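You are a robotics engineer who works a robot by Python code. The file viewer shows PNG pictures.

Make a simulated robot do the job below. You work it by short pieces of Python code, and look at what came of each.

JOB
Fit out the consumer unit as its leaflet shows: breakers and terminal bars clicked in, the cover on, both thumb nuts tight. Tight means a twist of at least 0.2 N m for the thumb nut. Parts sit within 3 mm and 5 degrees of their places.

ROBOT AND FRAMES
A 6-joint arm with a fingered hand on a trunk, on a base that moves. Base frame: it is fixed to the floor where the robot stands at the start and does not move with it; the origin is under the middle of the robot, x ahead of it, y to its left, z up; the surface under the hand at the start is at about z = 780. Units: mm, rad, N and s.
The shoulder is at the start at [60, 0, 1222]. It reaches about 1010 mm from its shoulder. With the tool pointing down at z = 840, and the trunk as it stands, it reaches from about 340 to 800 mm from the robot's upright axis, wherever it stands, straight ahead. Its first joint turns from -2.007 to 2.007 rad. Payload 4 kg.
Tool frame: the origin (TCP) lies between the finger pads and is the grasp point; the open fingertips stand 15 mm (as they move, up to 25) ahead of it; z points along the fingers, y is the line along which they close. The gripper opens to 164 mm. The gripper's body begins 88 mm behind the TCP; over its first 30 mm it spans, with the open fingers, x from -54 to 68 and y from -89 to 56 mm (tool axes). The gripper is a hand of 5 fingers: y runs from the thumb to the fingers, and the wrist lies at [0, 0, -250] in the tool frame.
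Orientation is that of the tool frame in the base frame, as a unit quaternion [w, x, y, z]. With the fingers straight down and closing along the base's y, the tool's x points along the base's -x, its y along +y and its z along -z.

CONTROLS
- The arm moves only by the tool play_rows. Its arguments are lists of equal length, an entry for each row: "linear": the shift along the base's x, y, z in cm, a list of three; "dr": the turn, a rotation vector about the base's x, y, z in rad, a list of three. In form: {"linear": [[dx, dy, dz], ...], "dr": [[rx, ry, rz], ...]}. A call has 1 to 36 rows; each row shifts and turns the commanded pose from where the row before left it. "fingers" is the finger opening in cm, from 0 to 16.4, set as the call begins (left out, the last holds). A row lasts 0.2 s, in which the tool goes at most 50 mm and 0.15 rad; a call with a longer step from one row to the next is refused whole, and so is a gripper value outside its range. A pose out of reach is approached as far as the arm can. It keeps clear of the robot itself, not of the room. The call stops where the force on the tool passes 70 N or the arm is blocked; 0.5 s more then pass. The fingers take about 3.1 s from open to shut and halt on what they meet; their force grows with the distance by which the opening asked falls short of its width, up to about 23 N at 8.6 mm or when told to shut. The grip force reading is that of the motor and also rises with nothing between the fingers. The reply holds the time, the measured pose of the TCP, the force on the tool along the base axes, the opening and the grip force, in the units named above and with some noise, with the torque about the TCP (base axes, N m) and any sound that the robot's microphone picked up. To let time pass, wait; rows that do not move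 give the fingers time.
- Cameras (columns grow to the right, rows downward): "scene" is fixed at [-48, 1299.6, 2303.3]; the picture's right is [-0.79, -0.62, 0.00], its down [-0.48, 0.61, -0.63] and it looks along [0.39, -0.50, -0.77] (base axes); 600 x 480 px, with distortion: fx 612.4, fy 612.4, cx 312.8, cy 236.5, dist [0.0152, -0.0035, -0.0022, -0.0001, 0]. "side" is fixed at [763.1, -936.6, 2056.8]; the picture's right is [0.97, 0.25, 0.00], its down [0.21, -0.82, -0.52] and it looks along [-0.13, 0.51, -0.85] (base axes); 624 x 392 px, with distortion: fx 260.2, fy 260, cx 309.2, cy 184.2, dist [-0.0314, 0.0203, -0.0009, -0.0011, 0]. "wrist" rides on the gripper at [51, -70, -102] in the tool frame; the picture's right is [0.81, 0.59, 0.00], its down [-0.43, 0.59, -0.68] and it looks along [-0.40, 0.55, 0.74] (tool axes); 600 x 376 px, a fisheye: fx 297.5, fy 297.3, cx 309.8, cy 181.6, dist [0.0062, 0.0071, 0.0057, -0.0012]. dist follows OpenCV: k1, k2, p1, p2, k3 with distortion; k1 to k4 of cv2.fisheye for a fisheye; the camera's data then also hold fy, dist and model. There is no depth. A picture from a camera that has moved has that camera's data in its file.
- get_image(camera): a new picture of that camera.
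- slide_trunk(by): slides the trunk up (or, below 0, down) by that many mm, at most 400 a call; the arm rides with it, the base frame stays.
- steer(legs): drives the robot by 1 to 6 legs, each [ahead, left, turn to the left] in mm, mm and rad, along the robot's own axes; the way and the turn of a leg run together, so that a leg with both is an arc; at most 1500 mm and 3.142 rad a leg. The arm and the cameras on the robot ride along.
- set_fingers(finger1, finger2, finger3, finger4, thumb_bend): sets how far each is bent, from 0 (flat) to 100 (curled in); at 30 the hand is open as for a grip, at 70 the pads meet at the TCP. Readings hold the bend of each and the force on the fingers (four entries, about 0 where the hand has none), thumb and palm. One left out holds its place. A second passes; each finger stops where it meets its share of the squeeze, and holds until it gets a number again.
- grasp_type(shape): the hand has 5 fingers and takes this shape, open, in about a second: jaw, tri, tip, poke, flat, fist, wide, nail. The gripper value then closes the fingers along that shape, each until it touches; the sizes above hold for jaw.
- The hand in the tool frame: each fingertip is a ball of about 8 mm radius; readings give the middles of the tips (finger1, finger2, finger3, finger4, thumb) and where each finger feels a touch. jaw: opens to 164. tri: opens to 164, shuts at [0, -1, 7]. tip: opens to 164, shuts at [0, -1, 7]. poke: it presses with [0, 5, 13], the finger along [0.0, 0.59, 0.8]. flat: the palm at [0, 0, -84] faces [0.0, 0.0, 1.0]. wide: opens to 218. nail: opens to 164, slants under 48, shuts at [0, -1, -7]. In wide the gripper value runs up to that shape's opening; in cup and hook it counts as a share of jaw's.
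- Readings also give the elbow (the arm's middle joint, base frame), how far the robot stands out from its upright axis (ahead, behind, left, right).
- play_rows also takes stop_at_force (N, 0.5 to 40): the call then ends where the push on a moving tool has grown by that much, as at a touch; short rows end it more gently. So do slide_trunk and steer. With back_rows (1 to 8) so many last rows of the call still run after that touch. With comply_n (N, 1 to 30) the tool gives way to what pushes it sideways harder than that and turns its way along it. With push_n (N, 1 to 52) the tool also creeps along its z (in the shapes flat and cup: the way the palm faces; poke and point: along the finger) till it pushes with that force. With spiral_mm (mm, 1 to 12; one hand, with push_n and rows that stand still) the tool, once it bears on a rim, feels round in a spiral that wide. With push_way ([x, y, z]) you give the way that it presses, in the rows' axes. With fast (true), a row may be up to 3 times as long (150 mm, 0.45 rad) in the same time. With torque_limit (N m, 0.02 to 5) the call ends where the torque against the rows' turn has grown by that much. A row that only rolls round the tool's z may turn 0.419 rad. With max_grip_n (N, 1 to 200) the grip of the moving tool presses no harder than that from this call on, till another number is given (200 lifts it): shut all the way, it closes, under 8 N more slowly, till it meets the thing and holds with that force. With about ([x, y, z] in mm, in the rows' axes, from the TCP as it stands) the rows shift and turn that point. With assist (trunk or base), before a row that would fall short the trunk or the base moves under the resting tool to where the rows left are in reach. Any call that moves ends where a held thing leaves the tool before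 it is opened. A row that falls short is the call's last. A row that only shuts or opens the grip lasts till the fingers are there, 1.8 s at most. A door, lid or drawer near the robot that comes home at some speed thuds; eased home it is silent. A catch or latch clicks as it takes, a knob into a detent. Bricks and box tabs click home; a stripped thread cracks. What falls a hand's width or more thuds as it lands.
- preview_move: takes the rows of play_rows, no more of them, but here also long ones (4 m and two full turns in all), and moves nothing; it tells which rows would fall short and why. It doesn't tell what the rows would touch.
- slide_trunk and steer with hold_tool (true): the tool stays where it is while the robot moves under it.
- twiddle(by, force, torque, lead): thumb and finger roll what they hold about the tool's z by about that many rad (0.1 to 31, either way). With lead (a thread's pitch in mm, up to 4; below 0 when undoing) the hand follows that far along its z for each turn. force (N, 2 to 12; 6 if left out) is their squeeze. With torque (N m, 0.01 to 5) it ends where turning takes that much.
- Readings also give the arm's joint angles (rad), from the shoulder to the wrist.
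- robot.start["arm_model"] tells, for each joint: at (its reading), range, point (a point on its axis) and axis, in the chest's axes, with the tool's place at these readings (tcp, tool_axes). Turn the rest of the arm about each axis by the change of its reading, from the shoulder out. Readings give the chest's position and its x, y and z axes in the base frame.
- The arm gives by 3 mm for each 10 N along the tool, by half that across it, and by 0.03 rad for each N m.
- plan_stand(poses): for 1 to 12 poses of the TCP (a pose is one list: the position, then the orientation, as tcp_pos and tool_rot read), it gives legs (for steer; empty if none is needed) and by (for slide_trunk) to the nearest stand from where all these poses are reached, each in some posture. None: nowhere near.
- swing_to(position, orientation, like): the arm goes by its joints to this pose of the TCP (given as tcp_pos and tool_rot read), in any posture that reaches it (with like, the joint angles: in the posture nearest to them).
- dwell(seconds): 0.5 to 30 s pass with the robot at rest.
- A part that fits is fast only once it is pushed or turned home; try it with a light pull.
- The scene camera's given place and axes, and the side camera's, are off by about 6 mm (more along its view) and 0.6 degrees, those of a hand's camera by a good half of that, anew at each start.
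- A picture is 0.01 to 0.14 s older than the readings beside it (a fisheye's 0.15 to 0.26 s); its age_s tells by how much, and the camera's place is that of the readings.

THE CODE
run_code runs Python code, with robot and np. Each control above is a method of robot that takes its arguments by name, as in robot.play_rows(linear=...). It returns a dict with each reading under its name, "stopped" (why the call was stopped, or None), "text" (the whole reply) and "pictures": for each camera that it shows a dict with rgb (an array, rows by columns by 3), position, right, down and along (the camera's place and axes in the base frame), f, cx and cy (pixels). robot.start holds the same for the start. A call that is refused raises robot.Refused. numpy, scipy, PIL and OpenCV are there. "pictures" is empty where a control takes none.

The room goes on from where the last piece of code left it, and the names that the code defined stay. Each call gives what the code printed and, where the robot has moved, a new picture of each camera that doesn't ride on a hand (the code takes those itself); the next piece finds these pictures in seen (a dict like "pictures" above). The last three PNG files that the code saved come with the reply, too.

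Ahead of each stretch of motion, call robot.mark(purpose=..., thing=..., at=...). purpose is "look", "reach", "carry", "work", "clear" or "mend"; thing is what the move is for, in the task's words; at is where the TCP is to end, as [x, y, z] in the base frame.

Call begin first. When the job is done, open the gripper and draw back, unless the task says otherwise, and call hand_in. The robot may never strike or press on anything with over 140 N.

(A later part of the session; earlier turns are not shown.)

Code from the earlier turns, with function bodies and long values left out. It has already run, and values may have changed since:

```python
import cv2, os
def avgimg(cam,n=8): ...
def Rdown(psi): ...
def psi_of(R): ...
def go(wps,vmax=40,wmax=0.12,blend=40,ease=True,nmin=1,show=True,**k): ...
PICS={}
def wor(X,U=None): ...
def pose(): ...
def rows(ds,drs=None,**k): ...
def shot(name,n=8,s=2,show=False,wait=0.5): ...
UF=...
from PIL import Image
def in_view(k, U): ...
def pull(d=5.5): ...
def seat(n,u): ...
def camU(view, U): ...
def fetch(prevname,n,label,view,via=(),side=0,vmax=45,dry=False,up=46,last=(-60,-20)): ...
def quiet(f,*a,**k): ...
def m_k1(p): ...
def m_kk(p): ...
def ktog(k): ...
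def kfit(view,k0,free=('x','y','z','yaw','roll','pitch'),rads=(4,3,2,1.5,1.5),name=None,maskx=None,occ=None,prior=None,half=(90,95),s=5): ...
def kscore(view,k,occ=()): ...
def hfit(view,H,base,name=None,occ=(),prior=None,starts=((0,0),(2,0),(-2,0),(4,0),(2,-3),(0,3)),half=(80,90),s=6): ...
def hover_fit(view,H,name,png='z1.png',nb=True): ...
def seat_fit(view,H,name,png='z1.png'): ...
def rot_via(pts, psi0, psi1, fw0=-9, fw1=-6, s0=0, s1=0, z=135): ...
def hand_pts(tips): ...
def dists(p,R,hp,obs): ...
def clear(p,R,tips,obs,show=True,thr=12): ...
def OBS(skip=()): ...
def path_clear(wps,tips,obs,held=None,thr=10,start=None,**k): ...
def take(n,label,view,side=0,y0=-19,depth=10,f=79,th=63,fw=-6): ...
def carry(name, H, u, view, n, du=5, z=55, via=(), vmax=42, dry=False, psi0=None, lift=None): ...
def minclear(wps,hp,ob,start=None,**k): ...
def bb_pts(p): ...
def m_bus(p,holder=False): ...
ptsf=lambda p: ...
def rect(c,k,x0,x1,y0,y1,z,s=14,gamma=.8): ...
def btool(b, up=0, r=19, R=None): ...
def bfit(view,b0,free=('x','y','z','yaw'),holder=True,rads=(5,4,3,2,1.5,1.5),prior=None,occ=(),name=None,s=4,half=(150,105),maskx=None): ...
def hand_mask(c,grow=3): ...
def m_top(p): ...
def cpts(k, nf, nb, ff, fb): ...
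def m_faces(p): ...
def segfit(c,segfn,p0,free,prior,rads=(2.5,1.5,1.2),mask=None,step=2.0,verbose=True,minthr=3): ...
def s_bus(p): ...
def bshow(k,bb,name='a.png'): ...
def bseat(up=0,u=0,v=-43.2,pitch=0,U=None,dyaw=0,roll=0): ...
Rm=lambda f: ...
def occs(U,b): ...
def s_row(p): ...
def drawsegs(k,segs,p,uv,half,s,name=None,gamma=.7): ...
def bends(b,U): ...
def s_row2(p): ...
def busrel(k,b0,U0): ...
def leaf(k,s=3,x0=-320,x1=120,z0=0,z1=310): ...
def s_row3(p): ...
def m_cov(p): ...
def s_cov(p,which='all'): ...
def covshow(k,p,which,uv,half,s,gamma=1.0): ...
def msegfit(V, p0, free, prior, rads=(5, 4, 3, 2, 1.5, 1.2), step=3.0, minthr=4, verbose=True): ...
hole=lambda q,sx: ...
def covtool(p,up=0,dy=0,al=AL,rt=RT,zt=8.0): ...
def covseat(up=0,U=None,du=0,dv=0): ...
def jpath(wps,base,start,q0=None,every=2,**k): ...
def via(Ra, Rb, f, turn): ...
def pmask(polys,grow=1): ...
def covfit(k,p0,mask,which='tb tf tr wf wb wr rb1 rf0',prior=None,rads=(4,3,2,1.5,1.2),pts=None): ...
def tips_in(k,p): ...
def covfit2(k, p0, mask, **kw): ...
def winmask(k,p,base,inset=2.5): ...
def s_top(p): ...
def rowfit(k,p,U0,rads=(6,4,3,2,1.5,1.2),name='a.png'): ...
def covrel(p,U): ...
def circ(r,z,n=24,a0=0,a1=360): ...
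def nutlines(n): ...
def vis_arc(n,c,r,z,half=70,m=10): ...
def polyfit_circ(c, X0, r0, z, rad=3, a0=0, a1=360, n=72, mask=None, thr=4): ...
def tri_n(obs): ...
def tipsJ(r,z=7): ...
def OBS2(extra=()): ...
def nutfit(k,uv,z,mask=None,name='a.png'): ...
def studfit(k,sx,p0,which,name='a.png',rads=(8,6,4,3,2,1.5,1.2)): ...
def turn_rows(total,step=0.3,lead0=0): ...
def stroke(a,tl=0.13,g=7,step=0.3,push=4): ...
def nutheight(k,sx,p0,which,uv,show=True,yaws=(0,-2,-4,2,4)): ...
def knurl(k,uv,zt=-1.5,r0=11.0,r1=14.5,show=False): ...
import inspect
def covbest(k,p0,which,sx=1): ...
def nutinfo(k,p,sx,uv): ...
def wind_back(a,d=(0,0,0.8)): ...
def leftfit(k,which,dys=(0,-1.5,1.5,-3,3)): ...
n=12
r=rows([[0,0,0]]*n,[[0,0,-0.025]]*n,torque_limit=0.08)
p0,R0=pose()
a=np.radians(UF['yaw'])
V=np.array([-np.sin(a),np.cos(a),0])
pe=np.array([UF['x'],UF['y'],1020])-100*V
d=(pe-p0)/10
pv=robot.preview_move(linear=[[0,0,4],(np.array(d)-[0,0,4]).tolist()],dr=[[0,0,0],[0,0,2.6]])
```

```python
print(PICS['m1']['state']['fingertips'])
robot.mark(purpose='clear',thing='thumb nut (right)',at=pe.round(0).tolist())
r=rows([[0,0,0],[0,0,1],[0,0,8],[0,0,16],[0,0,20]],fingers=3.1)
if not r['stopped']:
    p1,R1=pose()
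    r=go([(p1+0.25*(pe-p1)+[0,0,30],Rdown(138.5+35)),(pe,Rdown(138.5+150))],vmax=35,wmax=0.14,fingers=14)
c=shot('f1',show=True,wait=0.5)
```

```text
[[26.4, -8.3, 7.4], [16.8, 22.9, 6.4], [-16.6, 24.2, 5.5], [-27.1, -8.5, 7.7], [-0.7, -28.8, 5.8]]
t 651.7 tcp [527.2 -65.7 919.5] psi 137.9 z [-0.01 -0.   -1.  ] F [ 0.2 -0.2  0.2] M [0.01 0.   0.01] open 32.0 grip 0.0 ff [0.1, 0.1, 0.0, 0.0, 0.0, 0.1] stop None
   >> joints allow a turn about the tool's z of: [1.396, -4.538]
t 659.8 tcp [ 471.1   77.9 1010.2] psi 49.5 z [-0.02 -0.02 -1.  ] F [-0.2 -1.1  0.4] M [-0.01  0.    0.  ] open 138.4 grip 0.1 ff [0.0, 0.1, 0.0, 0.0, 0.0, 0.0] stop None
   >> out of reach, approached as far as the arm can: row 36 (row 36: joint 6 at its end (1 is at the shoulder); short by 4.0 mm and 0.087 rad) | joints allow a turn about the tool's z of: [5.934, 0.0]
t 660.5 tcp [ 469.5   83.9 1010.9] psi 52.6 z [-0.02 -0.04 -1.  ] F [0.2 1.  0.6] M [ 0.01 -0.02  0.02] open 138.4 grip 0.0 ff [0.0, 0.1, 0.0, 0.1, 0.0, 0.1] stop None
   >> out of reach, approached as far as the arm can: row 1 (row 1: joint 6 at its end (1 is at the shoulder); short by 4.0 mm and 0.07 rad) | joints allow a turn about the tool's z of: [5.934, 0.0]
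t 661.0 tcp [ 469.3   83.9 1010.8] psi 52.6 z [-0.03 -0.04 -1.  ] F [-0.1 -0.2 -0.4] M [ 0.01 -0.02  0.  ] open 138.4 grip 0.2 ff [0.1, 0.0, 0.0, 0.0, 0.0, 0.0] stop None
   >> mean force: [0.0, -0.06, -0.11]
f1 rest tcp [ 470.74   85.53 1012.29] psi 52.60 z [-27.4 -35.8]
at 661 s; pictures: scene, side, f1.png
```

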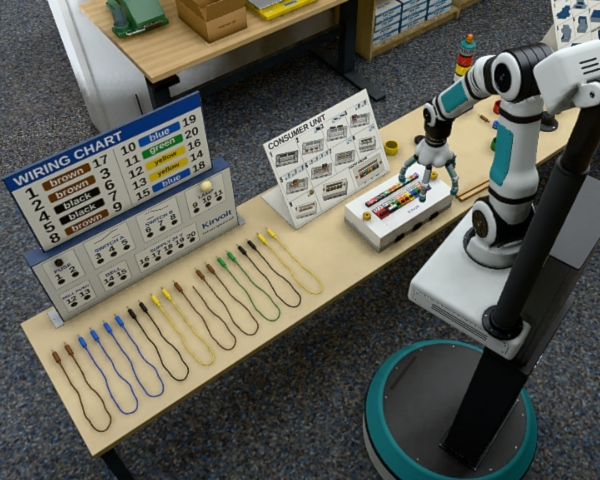

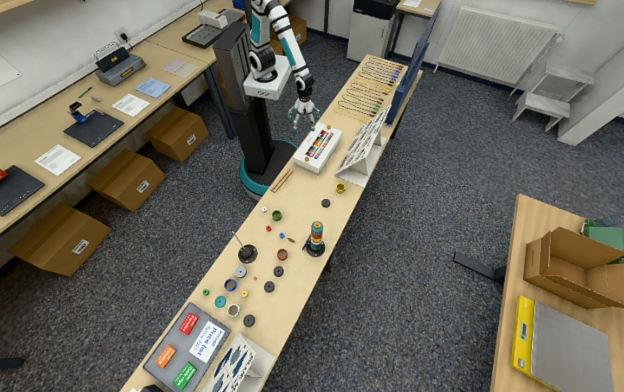

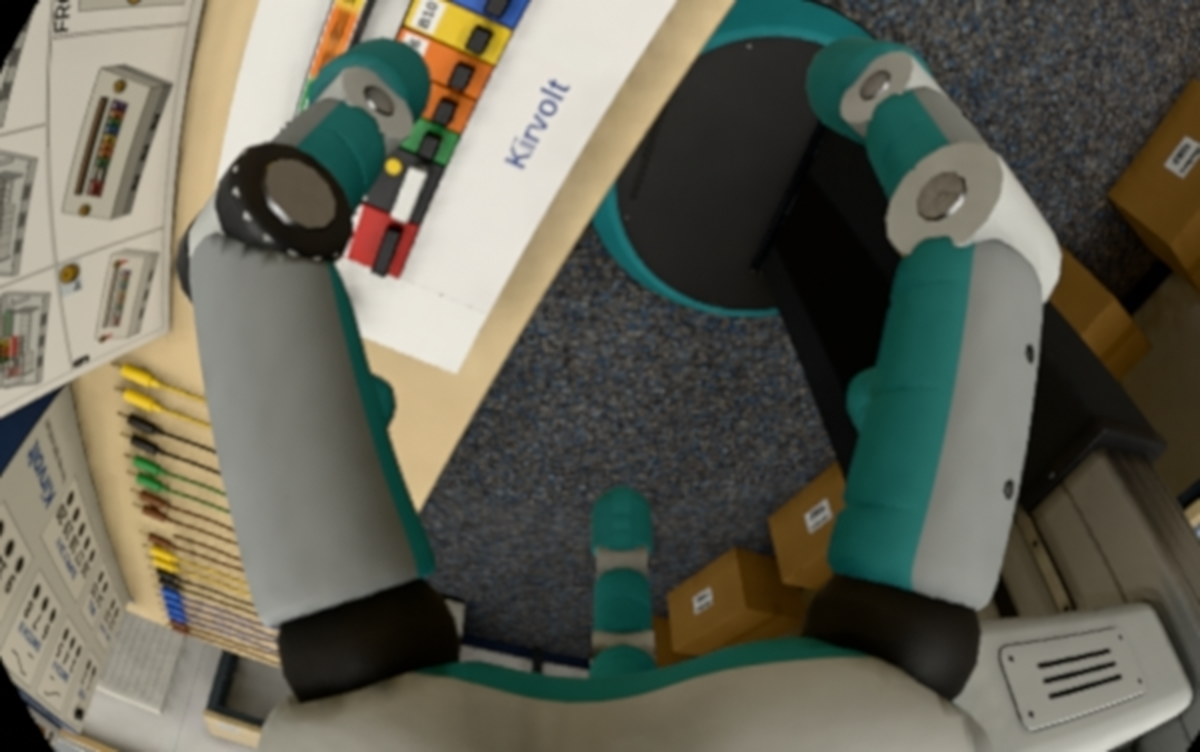

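```python
sc=avgimg('scene',16); sd=avgimg('side',16)
s0=robot.start['pictures']['scene']['rgb']; d0=robot.start['pictures']['side']['rgb']
def crop(a,x0,y0,x1,y1,s): return cv2.resize(np.clip(a[y0:y1,x0:x1],0,255).astype(np.uint8),None,fx=s,fy=s,interpolation=cv2.INTER_CUBIC)
Image.fromarray(np.vstack([crop(sc['rgb'],330,150,490,260,9)])).save('a.png')
Image.fromarray(np.hstack([crop(s0,0,0,600,480,1.6),crop(sc['rgb'],0,0,600,480,1.6)])).save('b.png')
Image.fromarray(np.hstack([crop(d0,130,30,440,392,2.8),crop(sd['rgb'],130,30,440,392,2.8)])).save('c.png')
```

```text
at 661 s; pictures: a.png, b.png, c.png
```

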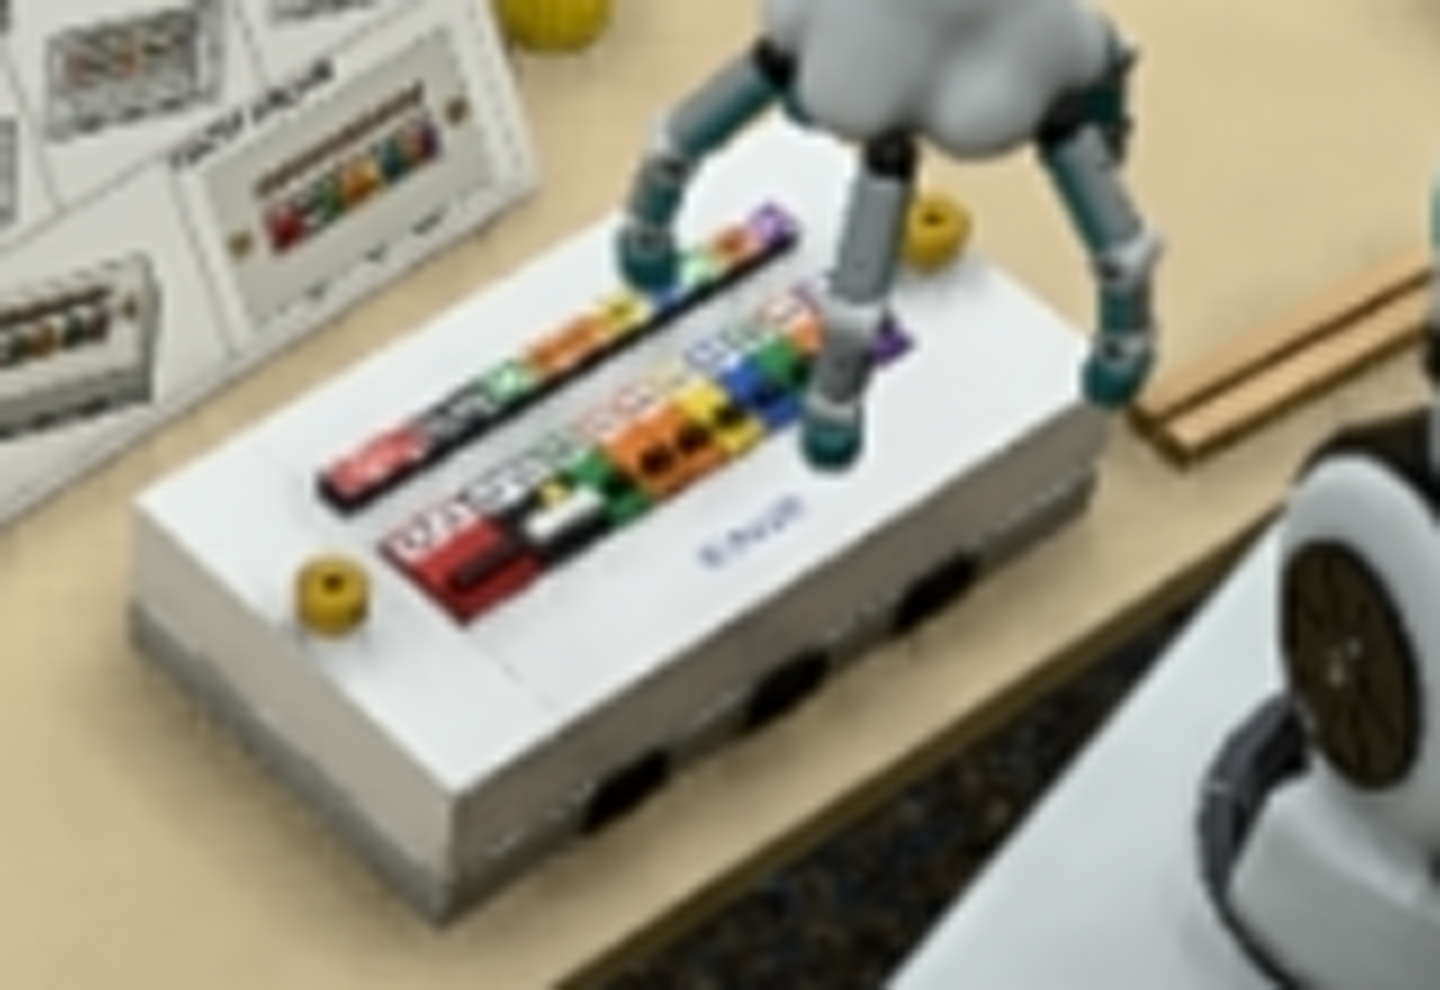

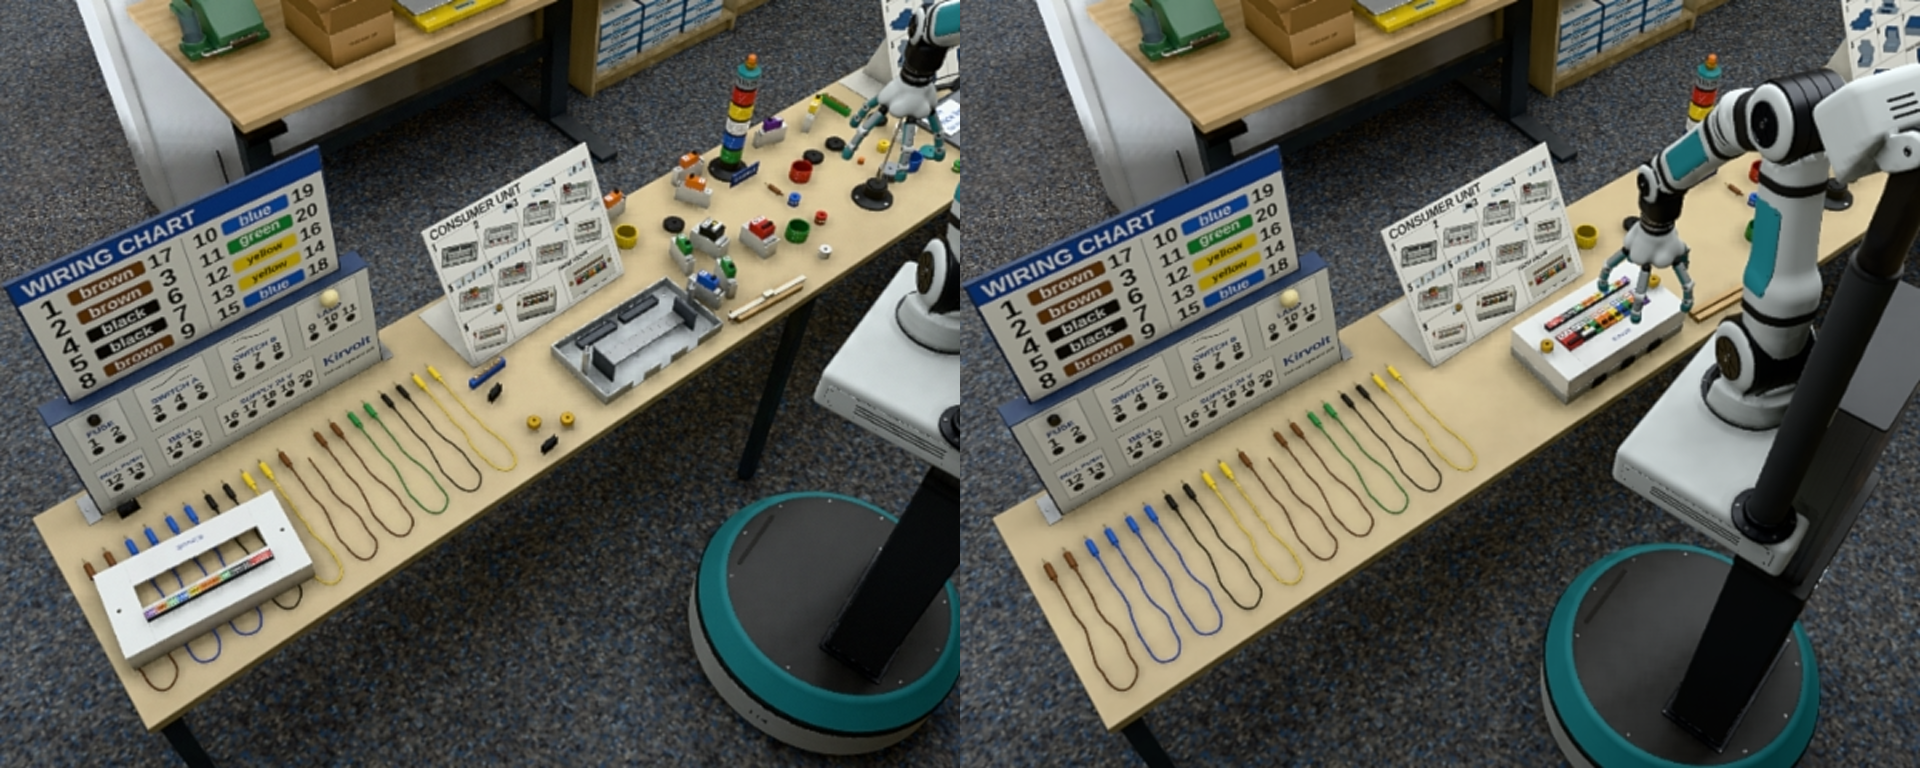

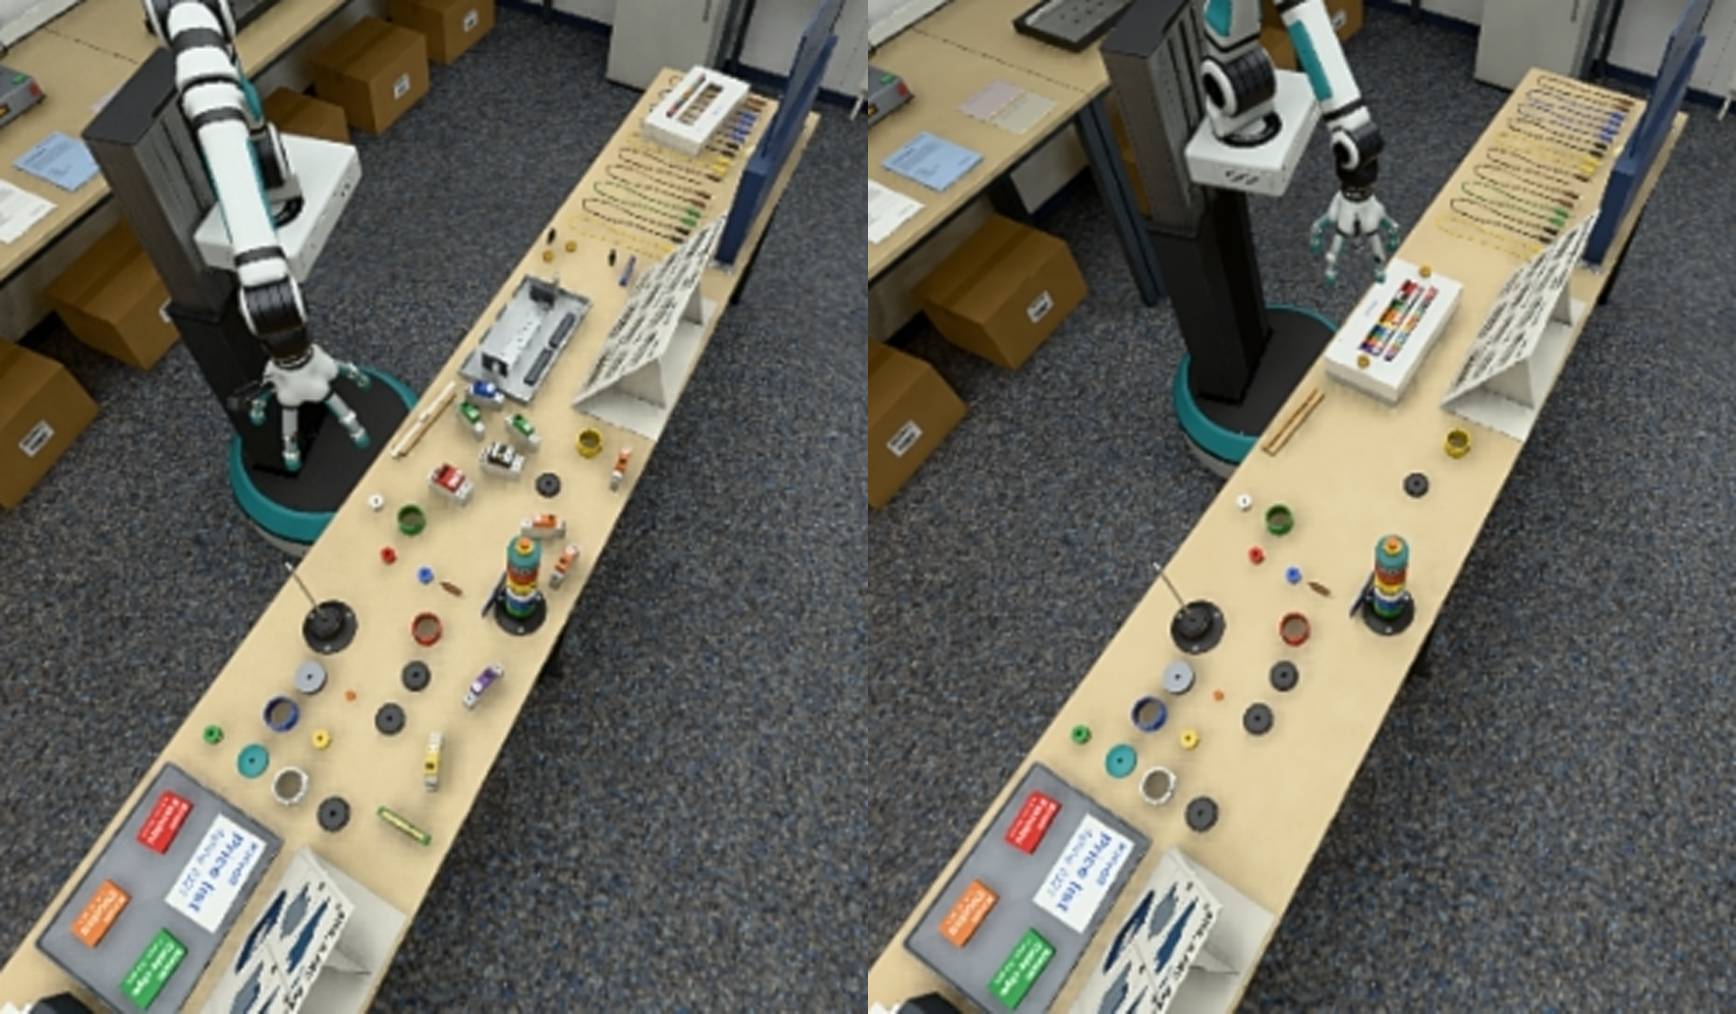

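Request:
hand_in()

```text
Handed in.
```

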